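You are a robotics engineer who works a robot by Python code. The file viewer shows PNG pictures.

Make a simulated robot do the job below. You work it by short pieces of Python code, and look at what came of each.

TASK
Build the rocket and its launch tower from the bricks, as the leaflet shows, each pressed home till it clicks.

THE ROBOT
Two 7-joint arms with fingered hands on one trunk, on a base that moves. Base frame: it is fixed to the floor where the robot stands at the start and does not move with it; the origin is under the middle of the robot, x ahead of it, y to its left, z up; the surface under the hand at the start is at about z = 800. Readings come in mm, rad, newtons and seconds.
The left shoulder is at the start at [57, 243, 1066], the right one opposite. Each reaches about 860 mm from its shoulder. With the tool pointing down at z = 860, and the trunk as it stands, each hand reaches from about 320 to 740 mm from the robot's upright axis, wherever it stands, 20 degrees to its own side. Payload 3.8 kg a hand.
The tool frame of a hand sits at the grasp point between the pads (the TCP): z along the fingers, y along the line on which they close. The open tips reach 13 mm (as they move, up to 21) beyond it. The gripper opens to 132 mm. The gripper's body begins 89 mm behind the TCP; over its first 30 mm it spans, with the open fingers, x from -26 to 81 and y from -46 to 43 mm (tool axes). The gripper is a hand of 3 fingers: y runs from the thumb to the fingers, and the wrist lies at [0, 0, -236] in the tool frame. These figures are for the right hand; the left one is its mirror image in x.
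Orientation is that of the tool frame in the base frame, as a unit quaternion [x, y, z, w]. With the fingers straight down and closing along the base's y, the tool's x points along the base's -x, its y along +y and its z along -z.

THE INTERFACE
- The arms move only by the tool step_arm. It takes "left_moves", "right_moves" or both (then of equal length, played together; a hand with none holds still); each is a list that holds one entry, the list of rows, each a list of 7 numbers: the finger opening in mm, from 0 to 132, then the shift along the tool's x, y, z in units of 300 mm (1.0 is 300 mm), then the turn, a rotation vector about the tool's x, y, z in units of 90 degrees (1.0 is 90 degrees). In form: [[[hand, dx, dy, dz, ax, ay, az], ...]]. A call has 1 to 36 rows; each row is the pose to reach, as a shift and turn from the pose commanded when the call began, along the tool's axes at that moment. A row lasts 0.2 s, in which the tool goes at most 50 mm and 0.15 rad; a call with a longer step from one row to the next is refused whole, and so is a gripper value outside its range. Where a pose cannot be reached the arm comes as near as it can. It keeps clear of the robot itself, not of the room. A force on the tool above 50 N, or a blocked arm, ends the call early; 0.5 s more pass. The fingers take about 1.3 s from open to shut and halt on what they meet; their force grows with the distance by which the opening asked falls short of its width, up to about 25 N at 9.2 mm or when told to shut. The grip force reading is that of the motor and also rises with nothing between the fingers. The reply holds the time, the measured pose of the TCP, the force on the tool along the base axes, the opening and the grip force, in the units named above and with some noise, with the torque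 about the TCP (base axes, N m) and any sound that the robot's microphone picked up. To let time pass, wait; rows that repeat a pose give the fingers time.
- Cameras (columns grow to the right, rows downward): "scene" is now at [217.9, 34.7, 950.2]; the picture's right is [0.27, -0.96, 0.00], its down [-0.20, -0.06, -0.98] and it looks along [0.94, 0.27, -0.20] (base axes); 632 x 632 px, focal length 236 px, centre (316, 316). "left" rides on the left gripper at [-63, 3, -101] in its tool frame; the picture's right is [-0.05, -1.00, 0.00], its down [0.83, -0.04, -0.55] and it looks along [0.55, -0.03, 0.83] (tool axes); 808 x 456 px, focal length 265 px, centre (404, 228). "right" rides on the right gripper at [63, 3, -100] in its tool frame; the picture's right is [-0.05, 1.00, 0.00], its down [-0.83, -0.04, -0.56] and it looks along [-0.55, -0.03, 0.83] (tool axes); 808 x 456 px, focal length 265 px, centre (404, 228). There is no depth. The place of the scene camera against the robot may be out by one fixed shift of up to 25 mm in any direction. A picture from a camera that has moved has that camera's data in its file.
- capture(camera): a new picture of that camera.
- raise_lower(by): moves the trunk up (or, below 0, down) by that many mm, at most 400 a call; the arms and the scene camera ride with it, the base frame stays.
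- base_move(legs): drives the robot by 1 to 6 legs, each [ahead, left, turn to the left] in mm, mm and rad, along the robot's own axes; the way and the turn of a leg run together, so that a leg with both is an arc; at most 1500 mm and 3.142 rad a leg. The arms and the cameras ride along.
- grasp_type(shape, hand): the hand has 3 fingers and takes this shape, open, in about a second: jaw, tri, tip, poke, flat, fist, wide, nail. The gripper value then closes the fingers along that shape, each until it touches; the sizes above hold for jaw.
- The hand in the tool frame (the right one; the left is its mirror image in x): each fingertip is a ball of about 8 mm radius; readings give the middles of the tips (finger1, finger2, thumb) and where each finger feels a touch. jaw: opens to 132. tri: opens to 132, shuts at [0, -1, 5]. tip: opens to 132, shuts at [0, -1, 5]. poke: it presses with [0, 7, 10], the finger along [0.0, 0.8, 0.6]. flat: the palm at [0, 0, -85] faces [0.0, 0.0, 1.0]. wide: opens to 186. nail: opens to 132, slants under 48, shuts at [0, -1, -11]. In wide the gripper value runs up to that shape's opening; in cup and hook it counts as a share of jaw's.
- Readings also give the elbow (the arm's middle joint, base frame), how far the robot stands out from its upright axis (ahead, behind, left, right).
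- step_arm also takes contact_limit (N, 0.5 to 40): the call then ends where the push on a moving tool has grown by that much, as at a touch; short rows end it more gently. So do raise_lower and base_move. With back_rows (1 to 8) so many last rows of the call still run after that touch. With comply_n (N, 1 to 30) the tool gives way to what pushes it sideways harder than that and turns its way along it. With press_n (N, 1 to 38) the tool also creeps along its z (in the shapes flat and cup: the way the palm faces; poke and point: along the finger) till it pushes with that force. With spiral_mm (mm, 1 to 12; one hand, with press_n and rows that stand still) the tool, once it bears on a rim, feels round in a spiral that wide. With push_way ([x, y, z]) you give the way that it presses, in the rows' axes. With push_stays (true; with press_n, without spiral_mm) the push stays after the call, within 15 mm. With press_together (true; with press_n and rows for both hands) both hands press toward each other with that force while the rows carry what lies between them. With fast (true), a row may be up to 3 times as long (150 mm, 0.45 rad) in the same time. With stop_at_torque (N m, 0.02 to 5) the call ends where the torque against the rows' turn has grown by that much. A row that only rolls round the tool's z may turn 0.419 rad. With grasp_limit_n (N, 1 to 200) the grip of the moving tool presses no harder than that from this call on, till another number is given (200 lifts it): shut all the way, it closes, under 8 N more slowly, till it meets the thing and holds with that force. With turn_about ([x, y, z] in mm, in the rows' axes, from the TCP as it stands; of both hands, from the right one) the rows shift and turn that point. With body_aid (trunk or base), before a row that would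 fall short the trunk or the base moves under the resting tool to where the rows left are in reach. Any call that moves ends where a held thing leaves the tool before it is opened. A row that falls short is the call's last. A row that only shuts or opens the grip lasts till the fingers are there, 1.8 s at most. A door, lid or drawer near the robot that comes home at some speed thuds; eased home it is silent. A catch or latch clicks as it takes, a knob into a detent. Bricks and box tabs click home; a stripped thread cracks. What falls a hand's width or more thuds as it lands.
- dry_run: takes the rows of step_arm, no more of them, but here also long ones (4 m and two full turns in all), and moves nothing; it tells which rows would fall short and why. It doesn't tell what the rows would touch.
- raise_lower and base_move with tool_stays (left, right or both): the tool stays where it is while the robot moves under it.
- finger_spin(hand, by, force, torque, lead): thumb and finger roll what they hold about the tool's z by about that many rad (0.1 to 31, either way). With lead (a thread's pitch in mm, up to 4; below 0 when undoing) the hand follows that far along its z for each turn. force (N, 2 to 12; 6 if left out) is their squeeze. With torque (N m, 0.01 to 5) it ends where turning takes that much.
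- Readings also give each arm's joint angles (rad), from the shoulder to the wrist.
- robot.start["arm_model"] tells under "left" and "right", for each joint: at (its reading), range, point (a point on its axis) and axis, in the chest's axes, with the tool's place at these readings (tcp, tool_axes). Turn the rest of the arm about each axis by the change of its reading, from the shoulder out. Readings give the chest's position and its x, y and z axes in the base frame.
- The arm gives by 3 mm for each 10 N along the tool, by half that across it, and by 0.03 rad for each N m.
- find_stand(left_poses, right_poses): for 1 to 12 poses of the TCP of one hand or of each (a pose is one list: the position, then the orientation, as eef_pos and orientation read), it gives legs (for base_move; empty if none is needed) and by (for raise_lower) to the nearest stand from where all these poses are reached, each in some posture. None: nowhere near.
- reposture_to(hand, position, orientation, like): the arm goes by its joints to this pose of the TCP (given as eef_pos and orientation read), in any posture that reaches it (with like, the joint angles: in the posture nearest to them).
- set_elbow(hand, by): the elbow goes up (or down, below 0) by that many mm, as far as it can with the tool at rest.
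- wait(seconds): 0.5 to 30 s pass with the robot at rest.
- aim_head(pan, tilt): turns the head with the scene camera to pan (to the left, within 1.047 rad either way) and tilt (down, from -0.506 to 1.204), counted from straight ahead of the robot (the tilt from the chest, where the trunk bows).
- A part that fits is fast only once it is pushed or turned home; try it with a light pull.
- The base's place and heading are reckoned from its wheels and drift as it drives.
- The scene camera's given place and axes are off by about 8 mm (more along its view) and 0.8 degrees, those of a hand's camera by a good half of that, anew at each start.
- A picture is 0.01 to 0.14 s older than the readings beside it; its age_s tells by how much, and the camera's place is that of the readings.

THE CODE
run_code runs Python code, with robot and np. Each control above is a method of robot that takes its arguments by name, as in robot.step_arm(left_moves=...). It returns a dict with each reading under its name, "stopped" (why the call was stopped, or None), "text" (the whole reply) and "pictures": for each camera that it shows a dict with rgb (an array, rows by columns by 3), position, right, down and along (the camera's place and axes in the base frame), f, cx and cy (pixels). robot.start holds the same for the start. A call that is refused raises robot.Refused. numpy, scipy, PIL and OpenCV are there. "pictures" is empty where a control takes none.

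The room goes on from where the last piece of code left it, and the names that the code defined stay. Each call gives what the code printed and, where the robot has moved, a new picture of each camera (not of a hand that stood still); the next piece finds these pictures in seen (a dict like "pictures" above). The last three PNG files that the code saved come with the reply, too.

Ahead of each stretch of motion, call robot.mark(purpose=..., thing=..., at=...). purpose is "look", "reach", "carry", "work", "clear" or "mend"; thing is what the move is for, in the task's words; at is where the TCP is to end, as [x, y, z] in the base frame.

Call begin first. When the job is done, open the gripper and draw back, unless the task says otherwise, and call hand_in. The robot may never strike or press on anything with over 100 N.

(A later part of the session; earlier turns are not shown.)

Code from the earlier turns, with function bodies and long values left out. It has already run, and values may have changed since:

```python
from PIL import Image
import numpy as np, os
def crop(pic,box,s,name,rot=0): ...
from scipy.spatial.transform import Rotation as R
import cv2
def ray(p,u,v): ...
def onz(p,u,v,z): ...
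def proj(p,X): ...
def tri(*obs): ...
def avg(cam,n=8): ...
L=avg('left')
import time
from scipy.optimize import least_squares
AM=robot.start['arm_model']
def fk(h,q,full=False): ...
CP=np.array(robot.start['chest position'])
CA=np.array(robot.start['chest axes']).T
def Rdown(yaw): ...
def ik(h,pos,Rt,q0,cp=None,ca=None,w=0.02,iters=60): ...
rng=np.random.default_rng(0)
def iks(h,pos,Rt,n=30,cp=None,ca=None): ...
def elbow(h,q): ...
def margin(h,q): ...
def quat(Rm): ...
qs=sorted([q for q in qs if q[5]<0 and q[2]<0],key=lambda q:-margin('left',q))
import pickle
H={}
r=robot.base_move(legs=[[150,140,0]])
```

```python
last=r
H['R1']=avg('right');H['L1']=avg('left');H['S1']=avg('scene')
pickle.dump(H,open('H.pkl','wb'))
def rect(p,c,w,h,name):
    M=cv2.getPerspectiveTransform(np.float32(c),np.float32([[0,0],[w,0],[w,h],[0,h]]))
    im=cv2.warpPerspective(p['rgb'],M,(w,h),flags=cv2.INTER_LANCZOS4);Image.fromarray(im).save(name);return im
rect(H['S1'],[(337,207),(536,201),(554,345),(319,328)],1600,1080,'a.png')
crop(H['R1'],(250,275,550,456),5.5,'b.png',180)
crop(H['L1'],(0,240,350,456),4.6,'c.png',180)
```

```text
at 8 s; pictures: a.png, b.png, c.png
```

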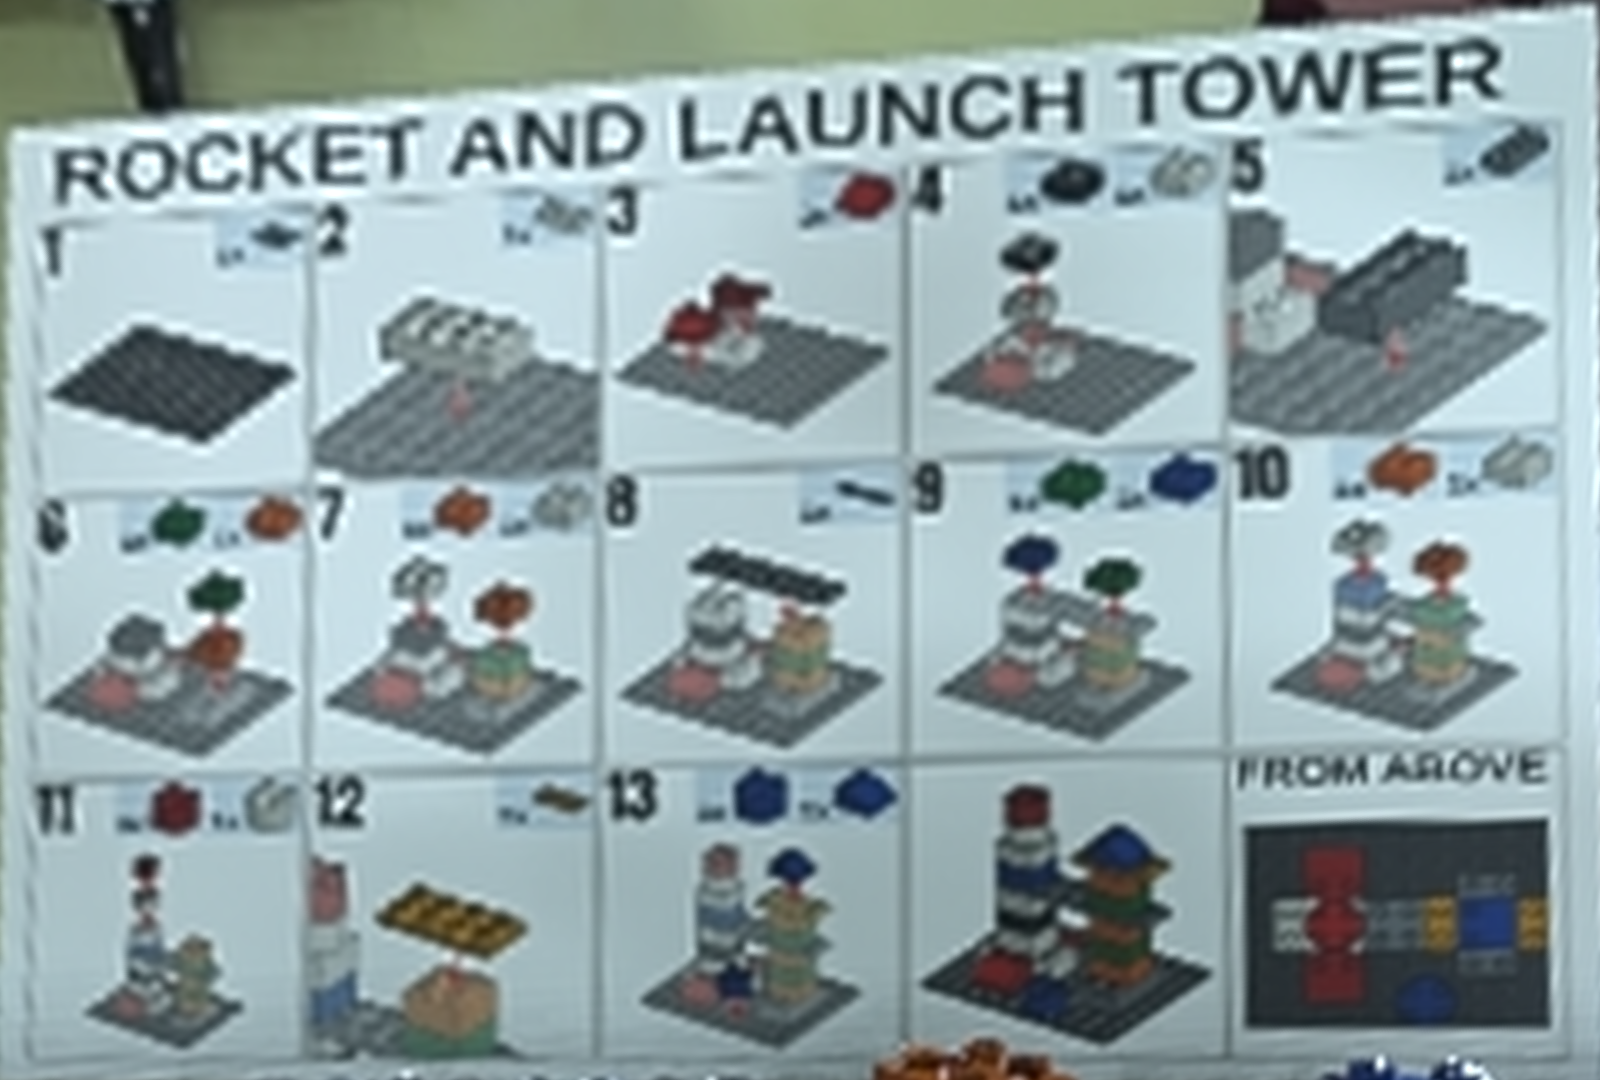

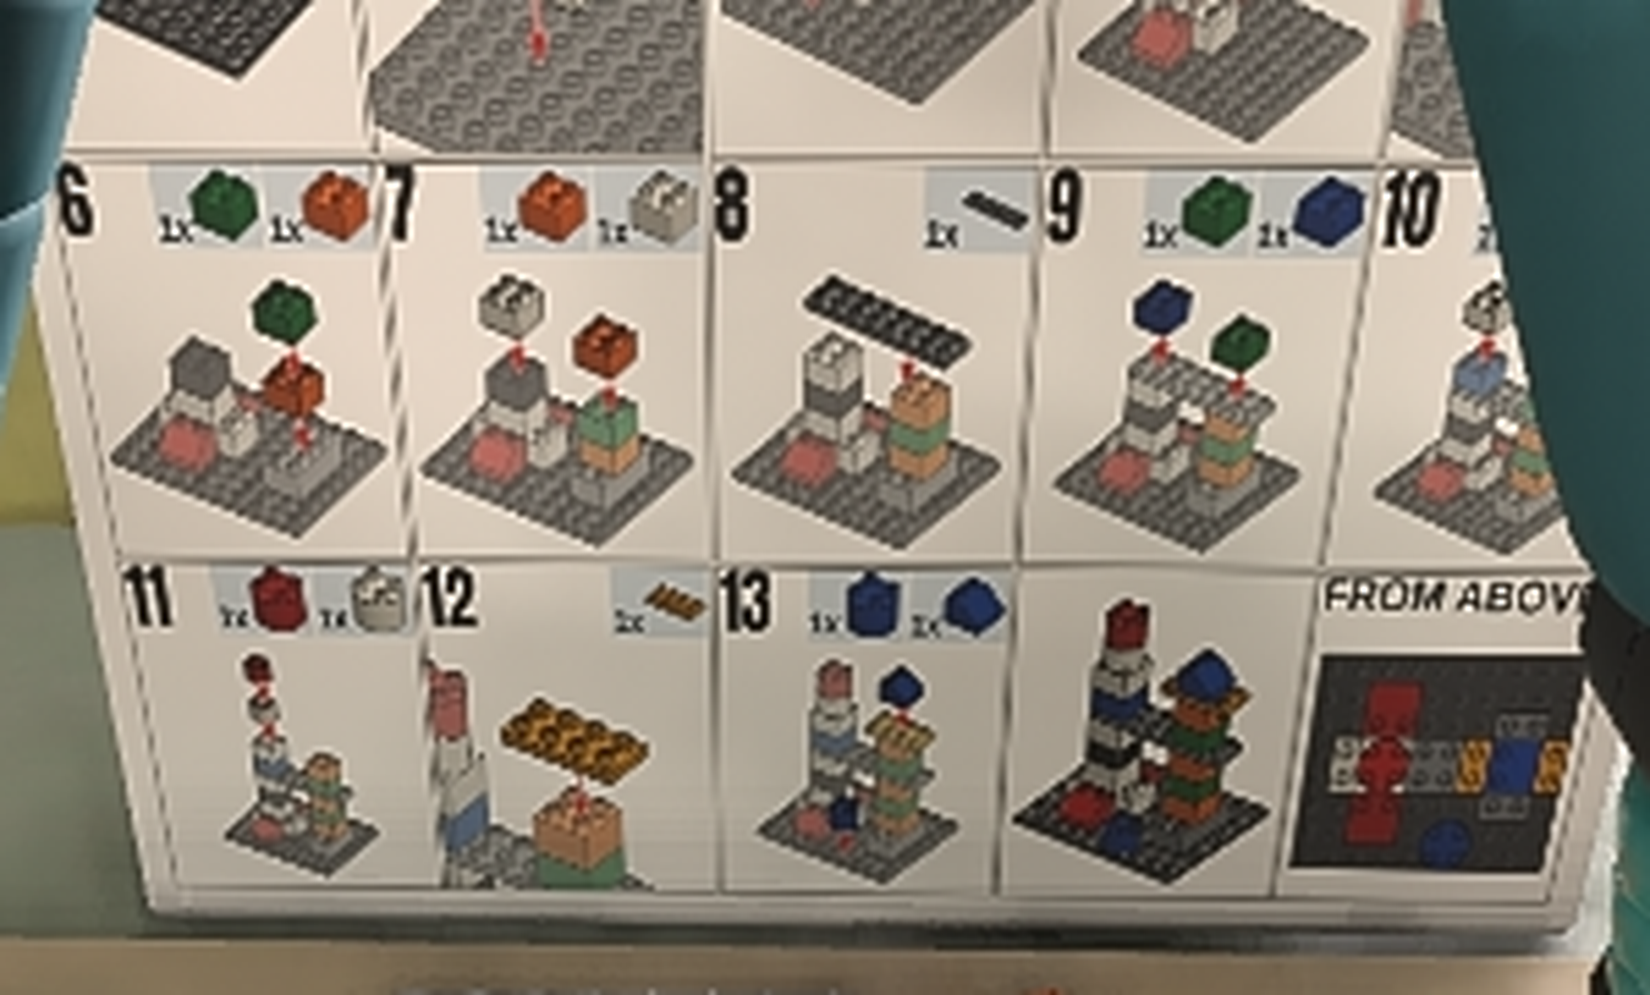

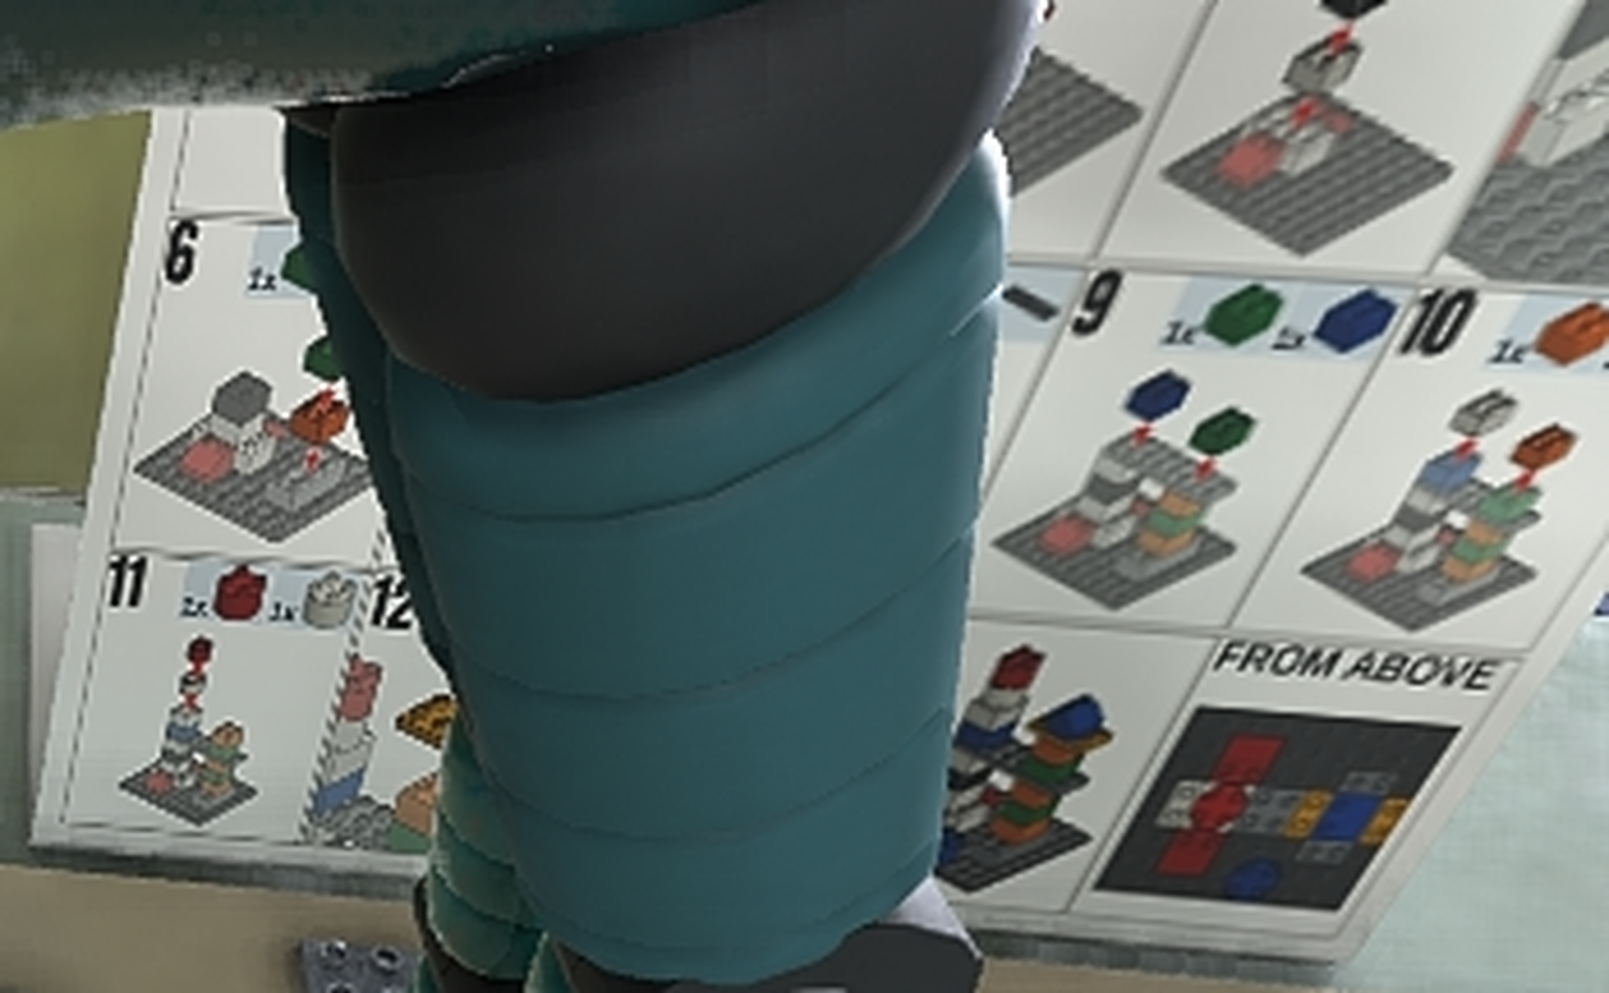

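```python
crop(H['R1'],(200,0,620,290),3.8,'a.png')
crop(H['S1'],(230,320,632,540),4,'b.png')
crop(H['L1'],(180,20,560,270),4.2,'c.png')
for k in H: print(k,H[k]['position'],H[k]['along']*1000,H[k]['right']*1000)
```

```text
R0 [ 377.1   -7.6 1111.3] [ 553.9  -27.9 -832.1] [ 50.7 998.8   0.2]
L0 [ 406.3  247.6 1111.2] [ 555.7   28.6 -830.9] [-53.2 998.6  -1.3]
S0 [218.2  34.7 951. ] [ 942.4  265.7 -203.1] [ 271.4 -962.5    0. ]
Lstart [ 534.   377.7 1141.6] [-553.9  -30.2 -832.1] [  53.8 -998.6    0.5]
R1 [ 524.2  128.5 1112.3] [ 556.3  -31.1 -830.5] [ 55.6 998.4  -0.2]
L1 [ 554.   384.2 1111.8] [ 557.7   27.8 -829.6] [-51.2 998.7  -1. ]
S1 [365.4 170.7 951.3] [ 943.8  261.8 -201.8] [ 267.3 -963.6   -0.4]
at 8 s; pictures: a.png, b.png, c.png
```

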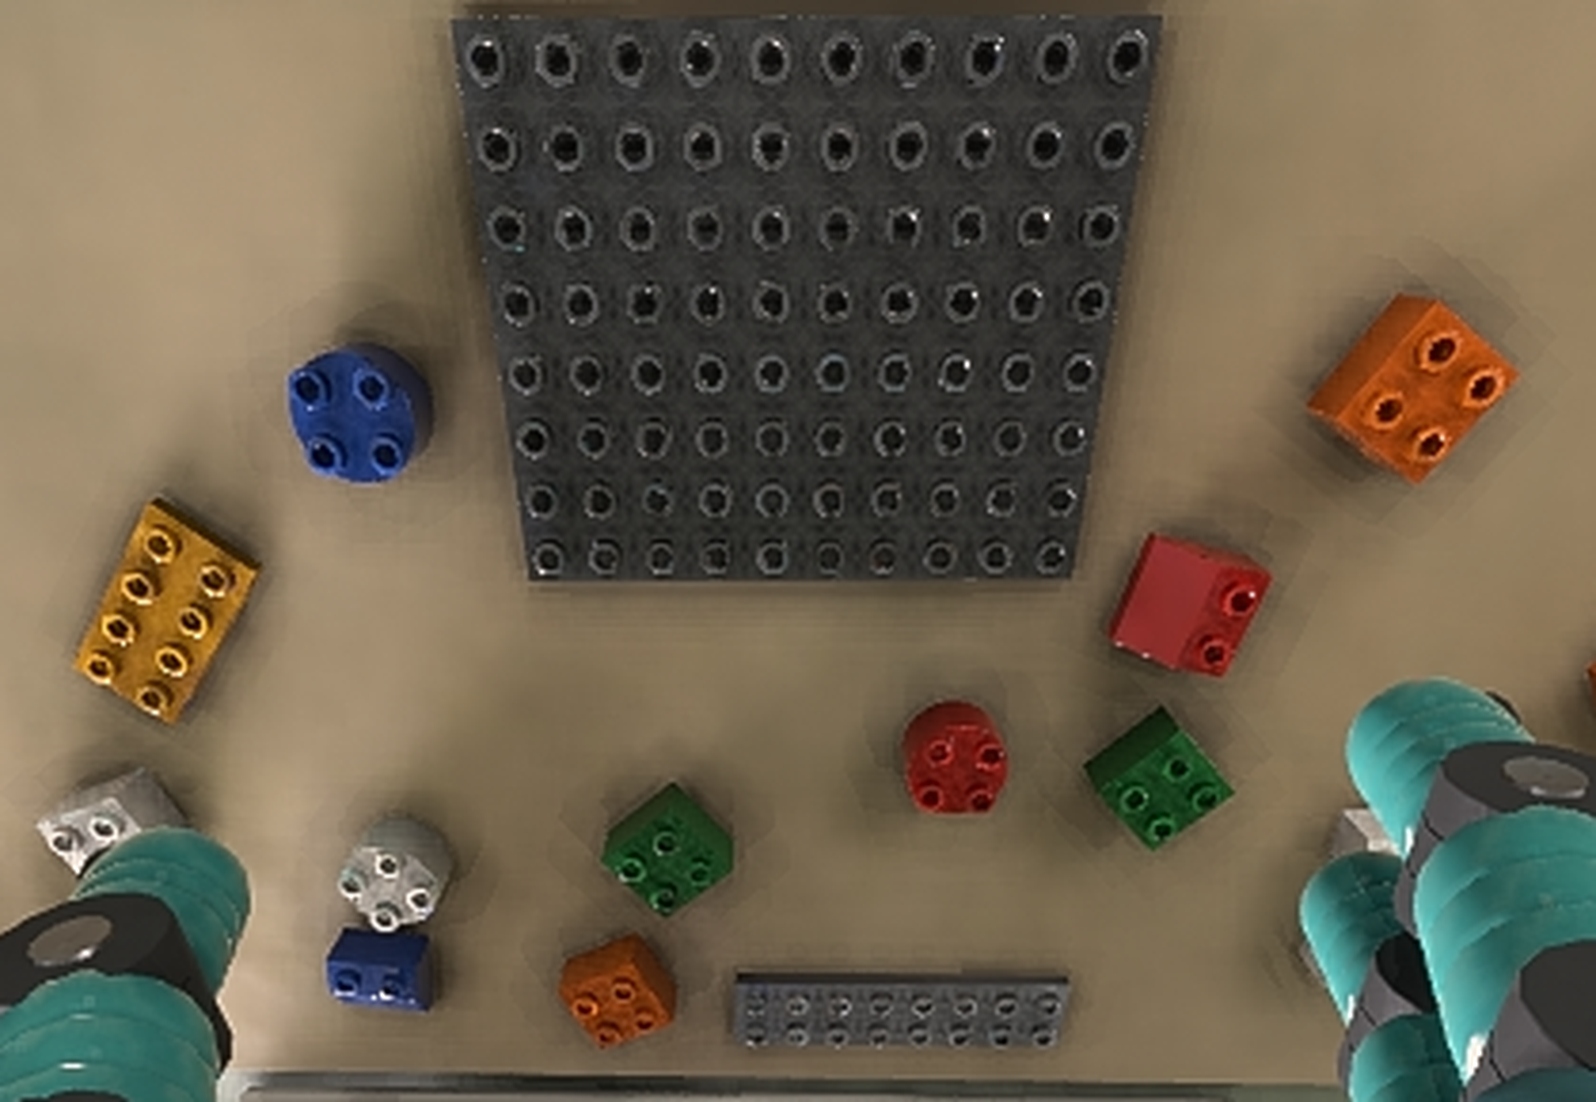

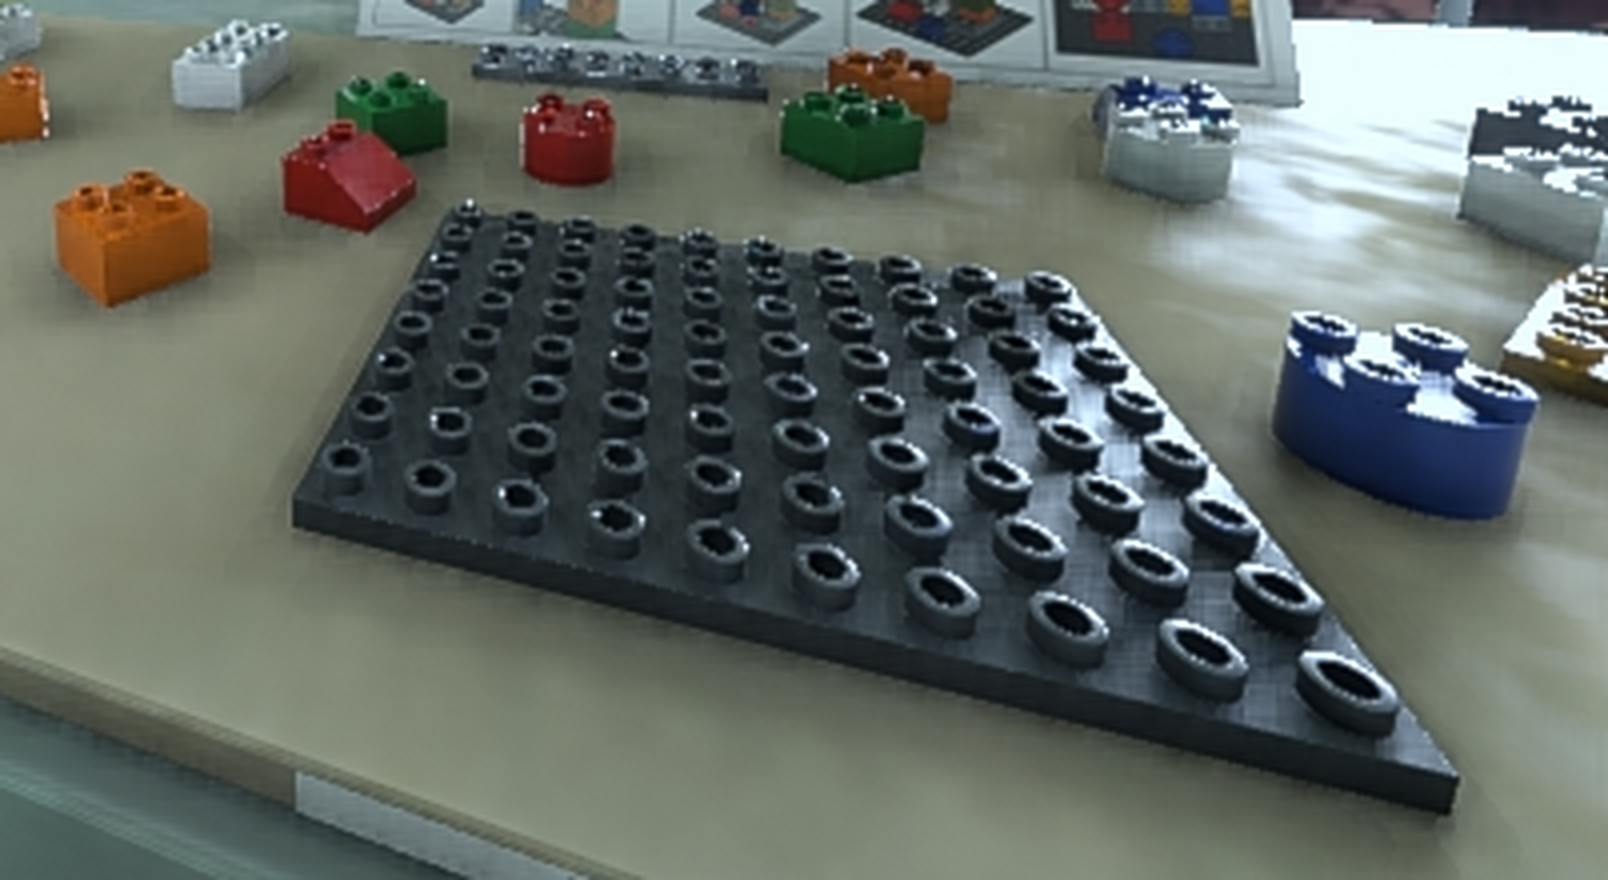

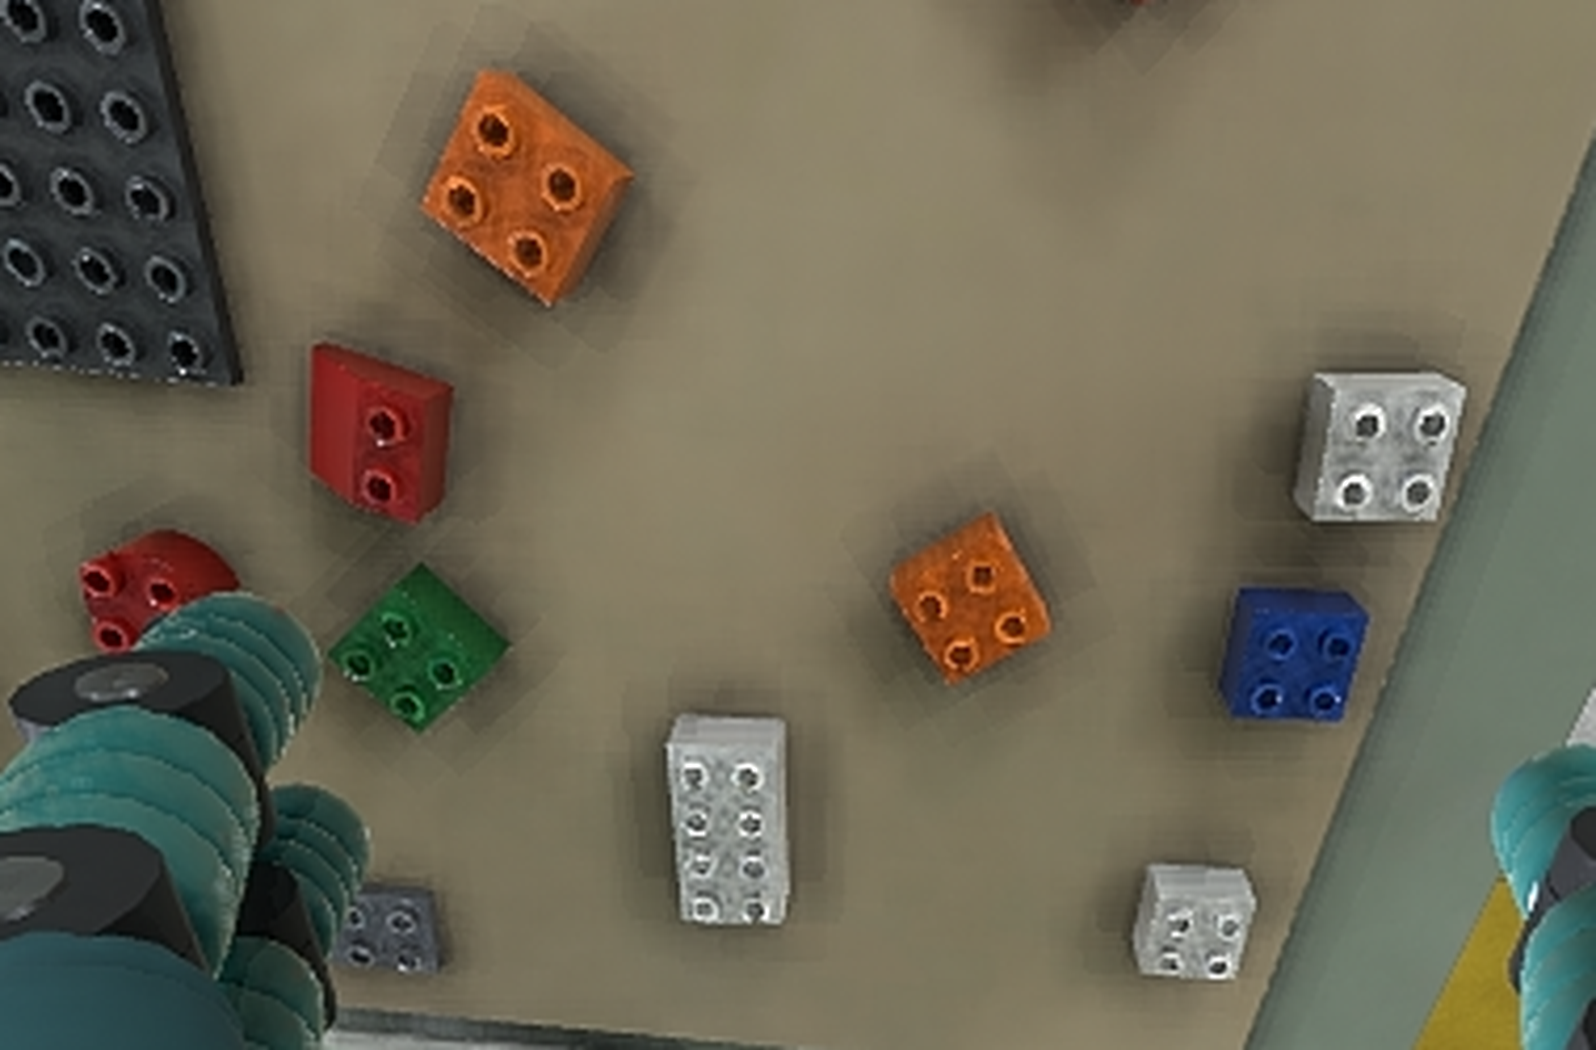

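```python
lib=r'''
import numpy as np, cv2
from scipy.spatial.transform import Rotation as R
from PIL import Image
G=dict(p=16.0,hb=19.2,hp=6.4,sr=4.8,sh=3.6,hr=2.9,gap=0.1,lip=3.4)
def Rz(a): 
    c,s=np.cos(np.radians(a)),np.sin(np.radians(a));return np.array([[c,-s,0],[s,c,0],[0,0,1.]])
_t=np.linspace(0,2*np.pi,20,endpoint=False);CIR=np.c_[np.cos(_t),np.sin(_t),0*_t]
_t=np.linspace(0,2*np.pi,32,endpoint=False);CIR2=np.c_[np.cos(_t),np.sin(_t),0*_t]
def part(kind,nx=2,ny=2,g=None):
    # origin: bottom centre. slope: high side at -x, falls toward +x
    g=g or G;p=g['p'];h=g['hp'] if kind=='plate' else g['hb']
    a,b=nx*p/2-g['gap'],ny*p/2-g['gap'];F=[]
    st=[((i-(nx-1)/2)*p,(j-(ny-1)/2)*p,h) for i in range(nx) for j in range(ny)]
    if kind=='round':
        lo=CIR2*a;hi=lo+[0,0,h];n=len(lo)
        for i in range(n):
            j=(i+1)%n;F.append((np.array([lo[i],lo[j],hi[j],hi[i]]),1+(i//4)))
        F.append((hi,0))
    else:
        if kind=='slope':
            pr=[(-a,0),(a,0),(a,g['lip']),(0,h),(-a,h)];st=[s for s in st if s[0]<0];lab=[None,1,5,0,2]
        else: pr=[(-a,0),(a,0),(a,h),(-a,h)];lab=[None,1,0,2]
        n=len(pr)
        for i in range(1,n):
            (x0,z0),(x1,z1)=pr[i],pr[(i+1)%n]
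            F.append((np.array([[x0,-b,z0],[x0,b,z0],[x1,b,z1],[x1,-b,z1]],float),lab[i]))
        F.append((np.array([[x,-b,z] for x,z in pr],float),3));F.append((np.array([[x,b,z] for x,z in pr[::-1]],float),4))
    N=[]
    for v,l in F:
        n=np.cross(v[1]-v[0],v[2]-v[1]);N.append(n/np.linalg.norm(n))
    return dict(F=F,N=np.array(N),st=np.array(st,float),h=h,a=a,b=b,g=g,kind=kind)
NL=12
def camR(p): return np.array([p['right'],p['down'],p['along']],float).T
def orth(M):
    u,s,vt=np.linalg.svd(M);return u@vt
def pj(cam,X):
    Rc,c,f,cx,cy=cam;Y=(X-c)@Rc;z=np.maximum(Y[...,2],5)
    return np.stack([cx+f*Y[...,0]/z,cy+f*Y[...,1]/z],-1)
def rawcam(p): return (orth(camR(p)),np.array(p['position'],float),p['f'],p['cx'],p['cy'])
def adj(cam,d):
    Rc,c,f,cx,cy=cam
    return (Rc@R.from_rotvec(np.array(d[3:6])*1e-3).as_matrix(),c+Rc@np.array(d[:3]),f,cx,cy)
def render(cam,objs,roi,ss=4):
    x0,y0,x1,y1=roi;im=np.zeros(((y1-y0)*ss,(x1-x0)*ss),np.uint16);c=cam[1]
    def I(uv): return np.round(np.clip((uv-[x0,y0])*ss-0.5,-20000,20000)*16).astype(np.int32)
    def fill(uv,l,shr=True):
        # shrink by half a sub-pixel to undo the fat fill
        m=uv.mean(0);d=uv-m;n=np.linalg.norm(d,axis=1,keepdims=True)+1e-9
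        cv2.fillConvexPoly(im,I(uv-d/n*(0.5/ss)),int(l),8,4)
    order=sorted(range(len(objs)),key=lambda k:(round(objs[k][2][2]/3.0+1e-3) if 0 else round((objs[k][2][2]-objs[0][2][2])/6.4),-np.linalg.norm((objs[k][2]-c)[:2])))
    for k in order:
        P,Ro,t=objs[k][:3];cl=Ro.T@(c-t);g=P['g'];base=1+k*NL
        for (v,l),n in zip(P['F'],P['N']):
            if n@(cl-v[0])>0: fill(pj(cam,v@Ro.T+t),base+l)
        st=P['st'];st=st[np.argsort(-np.linalg.norm(st-cl,axis=1))]
        lo=pj(cam,(st[:,None]+CIR*g['sr'])@Ro.T+t);hi=pj(cam,(st[:,None]+CIR*g['sr']+[0,0,g['sh']])@Ro.T+t)
        ho=pj(cam,(st[:,None]+CIR*g['hr']+[0,0,g['sh']])@Ro.T+t)
        for i in range(len(st)):
            m=hi[i,0]
            if m[0]<x0-40 or m[0]>x1+40 or m[1]<y0-40 or m[1]>y1+40: continue
            hull=cv2.convexHull(np.float32(np.r_[lo[i],hi[i]]))[:,0].astype(float)
            fill(hull,base+9)
            if cl[2]>st[i,2]+g['sh']: fill(hi[i],base+10);fill(ho[i],base+11)
    return im
def down(a,ss,sig):
    b=cv2.resize(a,(a.shape[1]//ss,a.shape[0]//ss),interpolation=cv2.INTER_AREA)
    return cv2.GaussianBlur(b,(0,0),sig) if sig>0 else b
def roi_of(cam,objs,shape,m=8):
    U=[]
    for o in objs:
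        P,Ro,t=o[:3];v=np.array([[x,y,z] for x in(-P['a'],P['a']) for y in(-P['b'],P['b']) for z in(0,P['h']+4)])
        U.append(pj(cam,v@Ro.T+t))
    U=np.concatenate(U);lo=np.maximum(np.floor(U.min(0)-m),0).astype(int);hi=np.minimum(np.ceil(U.max(0)+m),[shape[1],shape[0]]).astype(int)
    return (int(lo[0]),int(lo[1]),int(hi[0]),int(hi[1]))
def tealmask(rgb,dil=2):
    h=cv2.cvtColor(rgb,cv2.COLOR_RGB2HSV);m=((h[...,0]>=80)&(h[...,0]<=100)&(h[...,1]>85)&(h[...,2]>30)).astype(np.uint8)
    m=cv2.morphologyEx(m,cv2.MORPH_OPEN,np.ones((4,4),np.uint8));m=cv2.morphologyEx(m,cv2.MORPH_CLOSE,cv2.getStructuringElement(cv2.MORPH_ELLIPSE,(9,9)))
    return cv2.dilate(m,cv2.getStructuringElement(cv2.MORPH_ELLIPSE,(2*dil+1,2*dil+1)))>0
def fit(views,fn,x0,steps,sigs=(2.5,1.5,0.8),iters=5,prior=None,ss=3,verbose=False):
    # views: list of dict(rgb,mask); fn(x)-> list of (cam,objs,focus idx list)
    x=np.array(x0,float);steps=np.array(steps,float);n=len(x)
    for sig in sigs:
        for it in range(iters):
            A=np.zeros((n,n));b=np.zeros(n);sc=fn(x);scp=[fn(x+np.eye(n)[i]*steps[i]*max(1,sig*.7)) for i in range(n)];scm=[fn(x-np.eye(n)[i]*steps[i]*max(1,sig*.7)) for i in range(n)];rs=[]
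            for vi,v in enumerate(views):
                cam,objs,foc=sc[vi];roi=roi_of(cam,[objs[k] for k in foc],v['rgb'].shape,int(5+3*sig))
                if roi[2]-roi[0]<6 or roi[3]-roi[1]<6: rs.append(np.nan);continue
                sl=(slice(roi[1],roi[3]),slice(roi[0],roi[2]))
                ok=(~v['mask'][sl]).astype(np.float32) if v.get('mask') is not None else np.ones((roi[3]-roi[1],roi[2]-roi[0]),np.float32)
                s2=np.sqrt(max(sig**2-0.45**2,0.01))
                img=cv2.GaussianBlur(v['rgb'][sl].astype(np.float32),(0,0),s2)
                ok=cv2.GaussianBlur(ok,(0,0),s2)>0.9
                lab=render(cam,objs,roi,ss);ls=np.unique(lab)
                fl=np.isin((lab.astype(int)-1)//NL,foc)&(lab>0)
                e=np.zeros(lab.shape,bool);d=(lab[1:]!=lab[:-1])&(fl[1:]|fl[:-1]);e[1:]|=d;d=(lab[:,1:]!=lab[:,:-1])&(fl[:,1:]|fl[:,:-1]);e[:,1:]|=d
                e=(down(e.astype(np.float32),ss,0)>0).astype(np.uint8);k=int(1+1.5*sig)
                band=(cv2.dilate(e,cv2.getStructuringElement(cv2.MORPH_ELLIPSE,(2*k+1,2*k+1)))>0)&ok
                if band.sum()<30: rs.append(np.nan);continue
                C=np.stack([down((lab==l).astype(np.float32),ss,sig)[band] for l in ls],1).astype(float);y=img[band].astype(float)
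                w=np.ones(len(y));reg=0.05*np.eye(len(ls));mu=(C.T@y)/(C.sum(0)[:,None]+1e-6)
                hp=v.get('hp',5.0)
                def HP(r,w):
                    a=np.zeros(band.shape+(r.shape[1],),np.float32);a[band]=r*w[:,None];ww=np.zeros(band.shape,np.float32);ww[band]=w
                    s=hp+sig
                    return r-cv2.GaussianBlur(a,(0,0),s).reshape(a.shape)[band]/(cv2.GaussianBlur(ww,(0,0),s)[band][:,None]+1e-6)
                off=0
                for _ in range(3):
                    col=np.linalg.solve(C.T@(C*w[:,None])+reg,C.T@((y-off)*w[:,None])+reg@mu)
                    r0=y-C@col;r=HP(r0,w);off=r0-r;rn=np.linalg.norm(r,axis=1);s=max(np.median(rn)*1.5,3);w=1/(1+(rn/s)**2/2)
                lut=np.zeros((len(objs)*NL+2,3),np.float32);lut[:]=y.mean(0);lut[ls]=col
                J=[]
                for i in range(n):
                    if v.get('dep') is not None and i not in v['dep']: J.append(np.zeros_like(y));continue
                    a=down(lut[render(*scp[i][vi][:2],roi,ss)],ss,sig)[band];c=down(lut[render(*scm[i][vi][:2],roi,ss)],ss,sig)[band]
                    j=(a-c)/(2*max(1,sig*.7))
                    j=j-C@np.linalg.solve(C.T@(C*w[:,None])+reg,C.T@(j*w[:,None]))
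                    J.append(HP(j,w))
                J=np.stack(J,-1).reshape(-1,n);W=np.repeat(w,3)/s**2*v.get('w',1)/(sig*sig*4)
                A+=J.T@(J*W[:,None]);b+=J.T@(W*r.ravel());rs.append(float(np.mean(rn)))
            if prior is not None:
                pw=(steps/np.array(prior,float))**2;A+=np.diag(pw);b+=pw*(np.array(x0)-x)/steps
            dx=np.linalg.solve(A+1e-6*np.eye(n),b);x=x+dx*steps*min(1,25/(np.abs(dx).max()+1e-9))
            if verbose: print(sig,np.round(x,2),np.round(rs,1))
            if np.abs(dx).max()<0.08*sig: break
    return x,np.sqrt(np.diag(np.linalg.inv(A+1e-6*np.eye(n))))*steps,np.round(rs,1),A/np.outer(steps,steps)
def overlay(rgb,cam,objs,foc=None,m=12,size=760,roi=None):
    foc=foc if foc is not None else range(len(objs))
    roi=roi or roi_of(cam,[objs[k] for k in foc],rgb.shape,m)
    s=int(max(2,min(14,size//max(roi[2]-roi[0],roi[3]-roi[1],1))))
    im=cv2.resize(rgb[roi[1]:roi[3],roi[0]:roi[2]],None,fx=s,fy=s,interpolation=cv2.INTER_CUBIC)
    lab=render(cam,objs,roi,s).astype(int)
    rd=np.array([False]+[o[0]['kind']=='round' and 1<=l<=8 for o in objs for l in range(NL)])
    lab=np.where(rd[lab],((lab-1)//NL)*NL+2,lab)
    fl=np.isin((lab-1)//NL,list(foc))&(lab>0)
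    e=np.zeros(lab.shape,bool);e[1:]|=(lab[1:]!=lab[:-1])&(fl[1:]|fl[:-1]);e[:,1:]|=(lab[:,1:]!=lab[:,:-1])&(fl[:,1:]|fl[:,:-1])
    im[e]=(0.35*im[e]+0.65*np.array([255,0,255])).astype(np.uint8)
    return im
def sheet(ims,name,W=1600):
    rows=[[]];w=0
    for i in ims:
        if w+i.shape[1]>W and rows[-1]: rows.append([]);w=0
        rows[-1].append(i);w+=i.shape[1]+4
    Ht=sum(max(i.shape[0] for i in r)+4 for r in rows);Wd=max(sum(i.shape[1]+4 for i in r) for r in rows)
    o=np.zeros((Ht,Wd,3),np.uint8);y=0
    for r in rows:
        x=0
        for i in r:o[y:y+i.shape[0],x:x+i.shape[1]]=i;x+=i.shape[1]+4
        y+=max(i.shape[0] for i in r)+4
    Image.fromarray(o).save(name)
'''
open('blib.py','w').write(lib);exec(lib)
np.set_printoptions(precision=2,suppress=True,linewidth=160)
# initial plate poses from top corners (near-right, near-left, far-left, far-right)
cor={'R1':[(319,4.2),(506,4),(482,152),(339.5,152.5)],'S1':[(595,514),(303.5,443),(342,372.5),(497,390)],'R0':[(464,160),(604,161),None,(454,249)],'L0':[(221,121),(370,137),(367,231),None]}
obj=np.array([[-64,-80,6.4],[-64,80,6.4],[64,80,6.4],[64,-80,6.4]])
PL=part('plate',8,10)
init={}
for k,c in cor.items():
    cam=rawcam(H[k]);idx=[i for i in range(4) if c[i]]
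    f=lambda x:(pj(cam,obj[idx]@Rz(x[3]).T+x[:3])-np.array([c[i] for i in idx])).ravel()
    s=least_squares(f,[555,135,812,-3]);init[k]=s.x;print(k,s.x,np.abs(s.fun).max())
res={};ims=[]
for k in cor:
    cam=rawcam(H[k]);v=dict(rgb=H[k]['rgb'],mask=tealmask(H[k]['rgb'],3) if k[0]!='S' else None)
    fn=lambda x:[(cam,[(PL,R.from_rotvec([np.radians(x[4]),np.radians(x[5]),0]).as_matrix()@Rz(x[3]),x[:3])],[0])]
    t=time.time();x,sd,rs,A=fit([v],fn,np.r_[init[k],0,0],[.3,.3,.8,.25,.5,.5],sigs=(1.5,0.8));res[k]=x
    print(k,x,sd,rs,time.time()-t);ims.append(overlay(H[k]['rgb'],*fn(x)[0],size=1000))
sheet(ims[:1],'a.png');sheet(ims[1:2],'b.png');sheet(ims[2:],'c.png',2100)
```

```text
R1 [556.01 134.07 810.78  -3.08] 0.1475625806192511
S1 [566.17 135.86 820.93  -2.75] 1.8240840179732913
R0 [552.99 133.27 808.79  -2.83] 0.7833566046471674
L0 [547.98 130.55 803.43  -2.9 ] 0.22544270992170823
R1 [556.18 133.88 813.15  -2.96   0.09   0.4 ] [0.01 0.01 0.04 0.01 0.05 0.05] [9.1] 5.381108283996582
S1 [565.29 135.99 821.1   -3.41  -1.07   0.01] [0.04 0.02 0.03 0.02 0.02 0.02] [26.7] 5.496016979217529
R0 [553.14 133.05 812.74  -2.94   0.01  -0.17] [0.05 0.05 0.09 0.03 0.06 0.05] [11.] 3.5590569972991943
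L0 [548.2  130.26 805.81  -3.36  -0.38   0.2 ] [0.03 0.03 0.07 0.02 0.04 0.04] [10.1] 2.580069065093994
at 8 s; pictures: a.png, b.png, c.png
```

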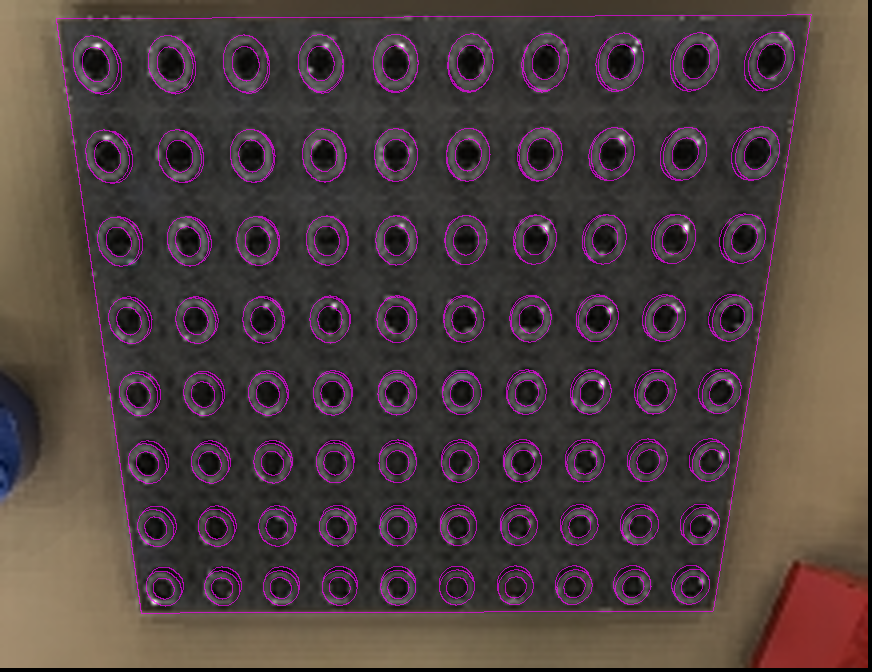

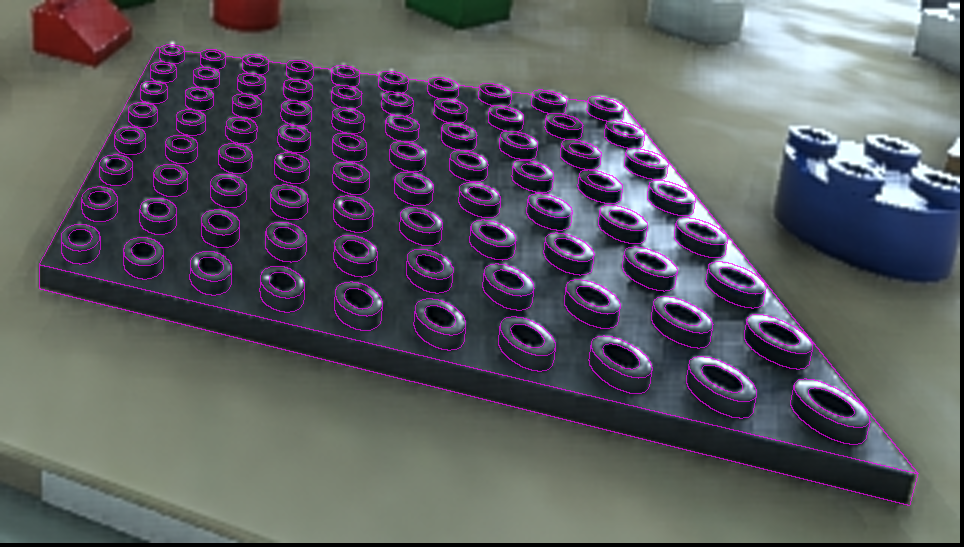

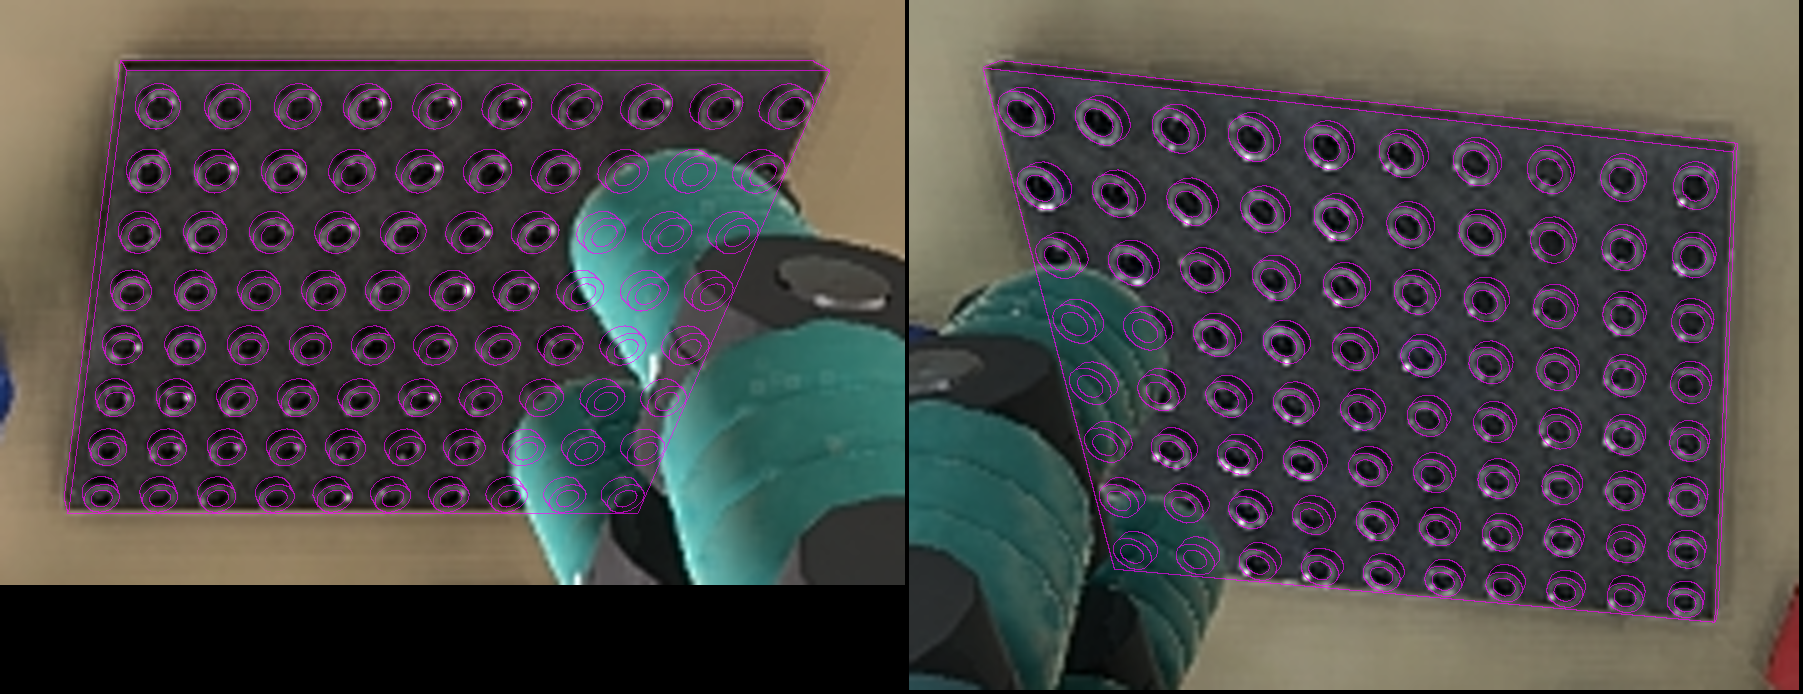

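```python
fr=[robot.capture(camera='right')['pictures']['right'] for i in range(4)]
for f in fr: print(f['position'],f['along']*1000,f['right']*1000)
k='S1';cam=rawcam(H[k]);v=dict(rgb=H[k]['rgb'],mask=None)
def fn(x):
    g=dict(G,hp=x[6],sr=x[7],sh=x[8],hr=x[9],gap=x[10])
    return [(cam,[(part('plate',8,10,g),R.from_rotvec([np.radians(x[4]),np.radians(x[5]),0]).as_matrix()@Rz(x[3]),x[:3])],[0])]
x,sd,rs,A=fit([v],fn,np.r_[res[k],6.4,4.8,3.6,2.9,.1],[.3,.3,.5,.25,.3,.3,.3,.3,.3,.3,.3],sigs=(0.8,),iters=6,ss=4)
print(x,sd,rs)
for k in('R1','L0'):
    cam=rawcam(H[k]);v=dict(rgb=H[k]['rgb'],mask=tealmask(H[k]['rgb'],5))
    x,sd,rs,A=fit([v],fn,np.r_[res[k],6.4,4.8,3.6,2.9,.1],[.3,.3,.5,.25,.3,.3,.3,.3,.3,.3,.3],sigs=(0.8,),iters=6,ss=4,prior=[99]*6+[.02,1,1,1,1])
    print(x,sd,rs)
```

```text
[ 524.2  128.5 1112.3] [ 556.3  -31.1 -830.5] [ 55.6 998.4  -0.2]
[ 524.2  128.5 1112.3] [ 556.3  -31.1 -830.5] [ 55.6 998.4  -0.2]
[ 524.2  128.5 1112.3] [ 556.3  -31.1 -830.5] [ 55.6 998.4  -0.2]
[ 524.2  128.5 1112.3] [ 556.3  -31.1 -830.5] [ 55.6 998.4  -0.2]
[565.02 136.06 820.37  -3.4   -1.01   0.04   6.     4.33   5.02   2.95   0.7 ] [0.03 0.02 0.05 0.02 0.02 0.02 0.05 0.02 0.04 0.02 0.05] [24.3]
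[556.19 133.86 812.81  -2.98  -0.03   0.25   6.39   4.47   4.06   3.02   0.25] [0.01 0.01 0.08 0.01 0.04 0.04 0.02 0.02 0.07 0.02 0.04] [9.1]
[548.25 130.25 805.    -3.32  -0.34   0.07   6.39   4.44   4.47   3.09   0.2 ] [0.03 0.03 0.08 0.02 0.04 0.04 0.02 0.03 0.05 0.04 0.05] [9.8]
at 8 s; pictures: none, as the robot has not moved
```

```python
G.update(sr=4.6,sh=4.5,hr=3.0,gap=0.2)
PL=part('plate',8,10)
PT={'b22':part('brick'),'b24':part('brick',4,2),'slope':part('slope'),'round':part('round'),'p24':part('plate',4,2),'p28':part('plate',8,2),'base':PL}
# name: type, picture, studs clicked
cR=lambda u,v:(200+u/3.8,v/3.8);cL=lambda u,v:(180+u/4.2,20+v/4.2)
clk={'blueround':('round','R1',[cR(307,386),cR(372,386),cR(386,453),cR(322,455)]),
'yellow':('p24','R1',[cR(161,544),cR(214,578),cR(152,698),cR(98,666)]),
'orB':('b22','R1',[cR(1440,348),cR(1484,386),cR(1432,443),cR(1386,409)]),
'red2':('slope','R1',[cR(1241,599),cR(1213,654)]),
'redround':('round','R1',[cR(940,750),cR(990,755),cR(982,798),cR(932,796)]),
'green2':('b22','R1',[cR(1179,767),cR(1209,796),cR(1162,829),cR(1133,799)]),
'green1':('b22','R1',[cR(665,842),cR(701,873),cR(664,897),cR(629,869)]),
'whiteround':('round','R1',[cR(388,864),cR(421,898),cR(384,917),cR(351,886)]),
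'blueslope':('slope','R1',[cR(345,983),cR(388,987)]),
'orC':('b22','R1',[cR(624,990),cR(645,1021),cR(606,1036),cR(585,1006)]),
'long':('p28','R1',[cR(756,1005),cR(1050,1006),cR(1042,1036),cR(757,1035)]),
'orA':('b22','L1',[cL(983,574),cL(1012,626),cL(961,655),cL(931,606)]),
'white24':('b24','L1',[cL(693,776),cL(747,777),cL(756,909),cL(704,908)]),
'whiteA':('b22','L1',[cL(1367,423),cL(1432,425),cL(1417,493),cL(1353,492)]),
'blue':('b22','L1',[cL(1281,643),cL(1338,645),cL(1323,700),cL(1267,698)]),
'whiteB':('b22','L1',[cL(1180,924),cL(1228,927),cL(1217,965),cL(1170,962)])}
ZM={'R':812.8,'L':805.0}
OB={}
for n,(ty,k,pts) in clk.items():
    P=PT[ty];z=ZM[k[0]];X=np.array([onz(H[k],u,v,z+P['h']+4.5) for u,v in pts])
    if ty=='slope':
        d=X[1]-X[0];nrm=np.array([d[1],-d[0],0]);nrm/=np.linalg.norm(nrm)
        if n=='red2' and nrm[1]>0:nrm=-nrm
        if n=='blueslope' and nrm[0]<0:nrm=-nrm
        c=X.mean(0)+8*nrm;yaw=np.degrees(np.arctan2(nrm[1],nrm[0]))
    else:
        c=X.mean(0);e1=X[1]-X[0]+X[2]-X[3];e2=X[2]-X[1]+X[3]-X[0];d=e1 if np.linalg.norm(e1)>np.linalg.norm(e2) else e2
        yaw=np.degrees(np.arctan2(d[1],d[0]))
    OB[n]=dict(ty=ty,x=np.array([c[0],c[1],z,yaw]),k=k)
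ims=[]
for n,o in OB.items():
    k=o['k'];cam=rawcam(H[k]);v=dict(rgb=H[k]['rgb'],mask=tealmask(H[k]['rgb'],3));z=o['x'][2]
    fn=lambda x:[(cam,[(PT[o['ty']],Rz(x[2]),np.array([x[0],x[1],z]))],[0])]
    x,sd,rs,A=fit([v],fn,o['x'][[0,1,3]],[.3,.3,1],sigs=(1.2,0.7),ss=4);o['x'][[0,1,3]]=x
    print(n,o['x'],sd,rs);ims.append(overlay(H[k]['rgb'],*fn(x)[0],size=390,m=6))
sheet(ims,'a.png')
crop(H['R0'],(260,270,380,345),10,'b.png');crop(H['L0'],(510,130,590,200),10,'c.png')
```

```text
blueround [567.34  17.03 812.8   87.42] [0.05 0.04 0.23] [18.2]
yellow [621.33 -61.53 812.8  -42.67] [0.03 0.03 0.1 ] [19.7]
orB [577.12 291.7  812.8   55.13] [0.04 0.04 0.17] [14.8]
red2 [ 632.89  244.06  812.8  -105.91] [0.1  0.07 0.38] [12.7]
redround [679.2  177.38 812.8   -7.59] [0.08 0.07 0.38] [11.1]
green2 [690.84 244.07 812.8  -48.27] [0.08 0.07 0.28] [11.6]
green1 [709.5   81.88 812.8  -53.21] [0.07 0.07 0.31] [9.4]
whiteround [712.8  -12.8  812.8  -63.29] [0.07 0.06 0.33] [25.1]
blueslope [761.31 -31.11 812.8   -8.01] [0.16 0.17 0.72] [25.5]
orC [771.47  55.95 812.8  -67.52] [0.12 0.1  0.5 ] [11.7]
long [792.81 161.94 812.8   86.38] [0.05 0.06 0.08] [10.7]
orA [662.11 397.76 805.    33.72] [0.07 0.06 0.28] [13.9]
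white24 [738.1  328.2  805.    -0.04] [0.07 0.06 0.16] [19.7]
whiteA [616.91 498.03 805.     3.63] [0.04 0.04 0.19] [20.5]
blue [673.46 488.96 805.    -0.1 ] [0.07 0.07 0.32] [12.]
whiteB [768.67 477.97 805.    88.38] [0.1  0.1  0.47] [19.1]
at 8 s; pictures: a.png, b.png, c.png
```

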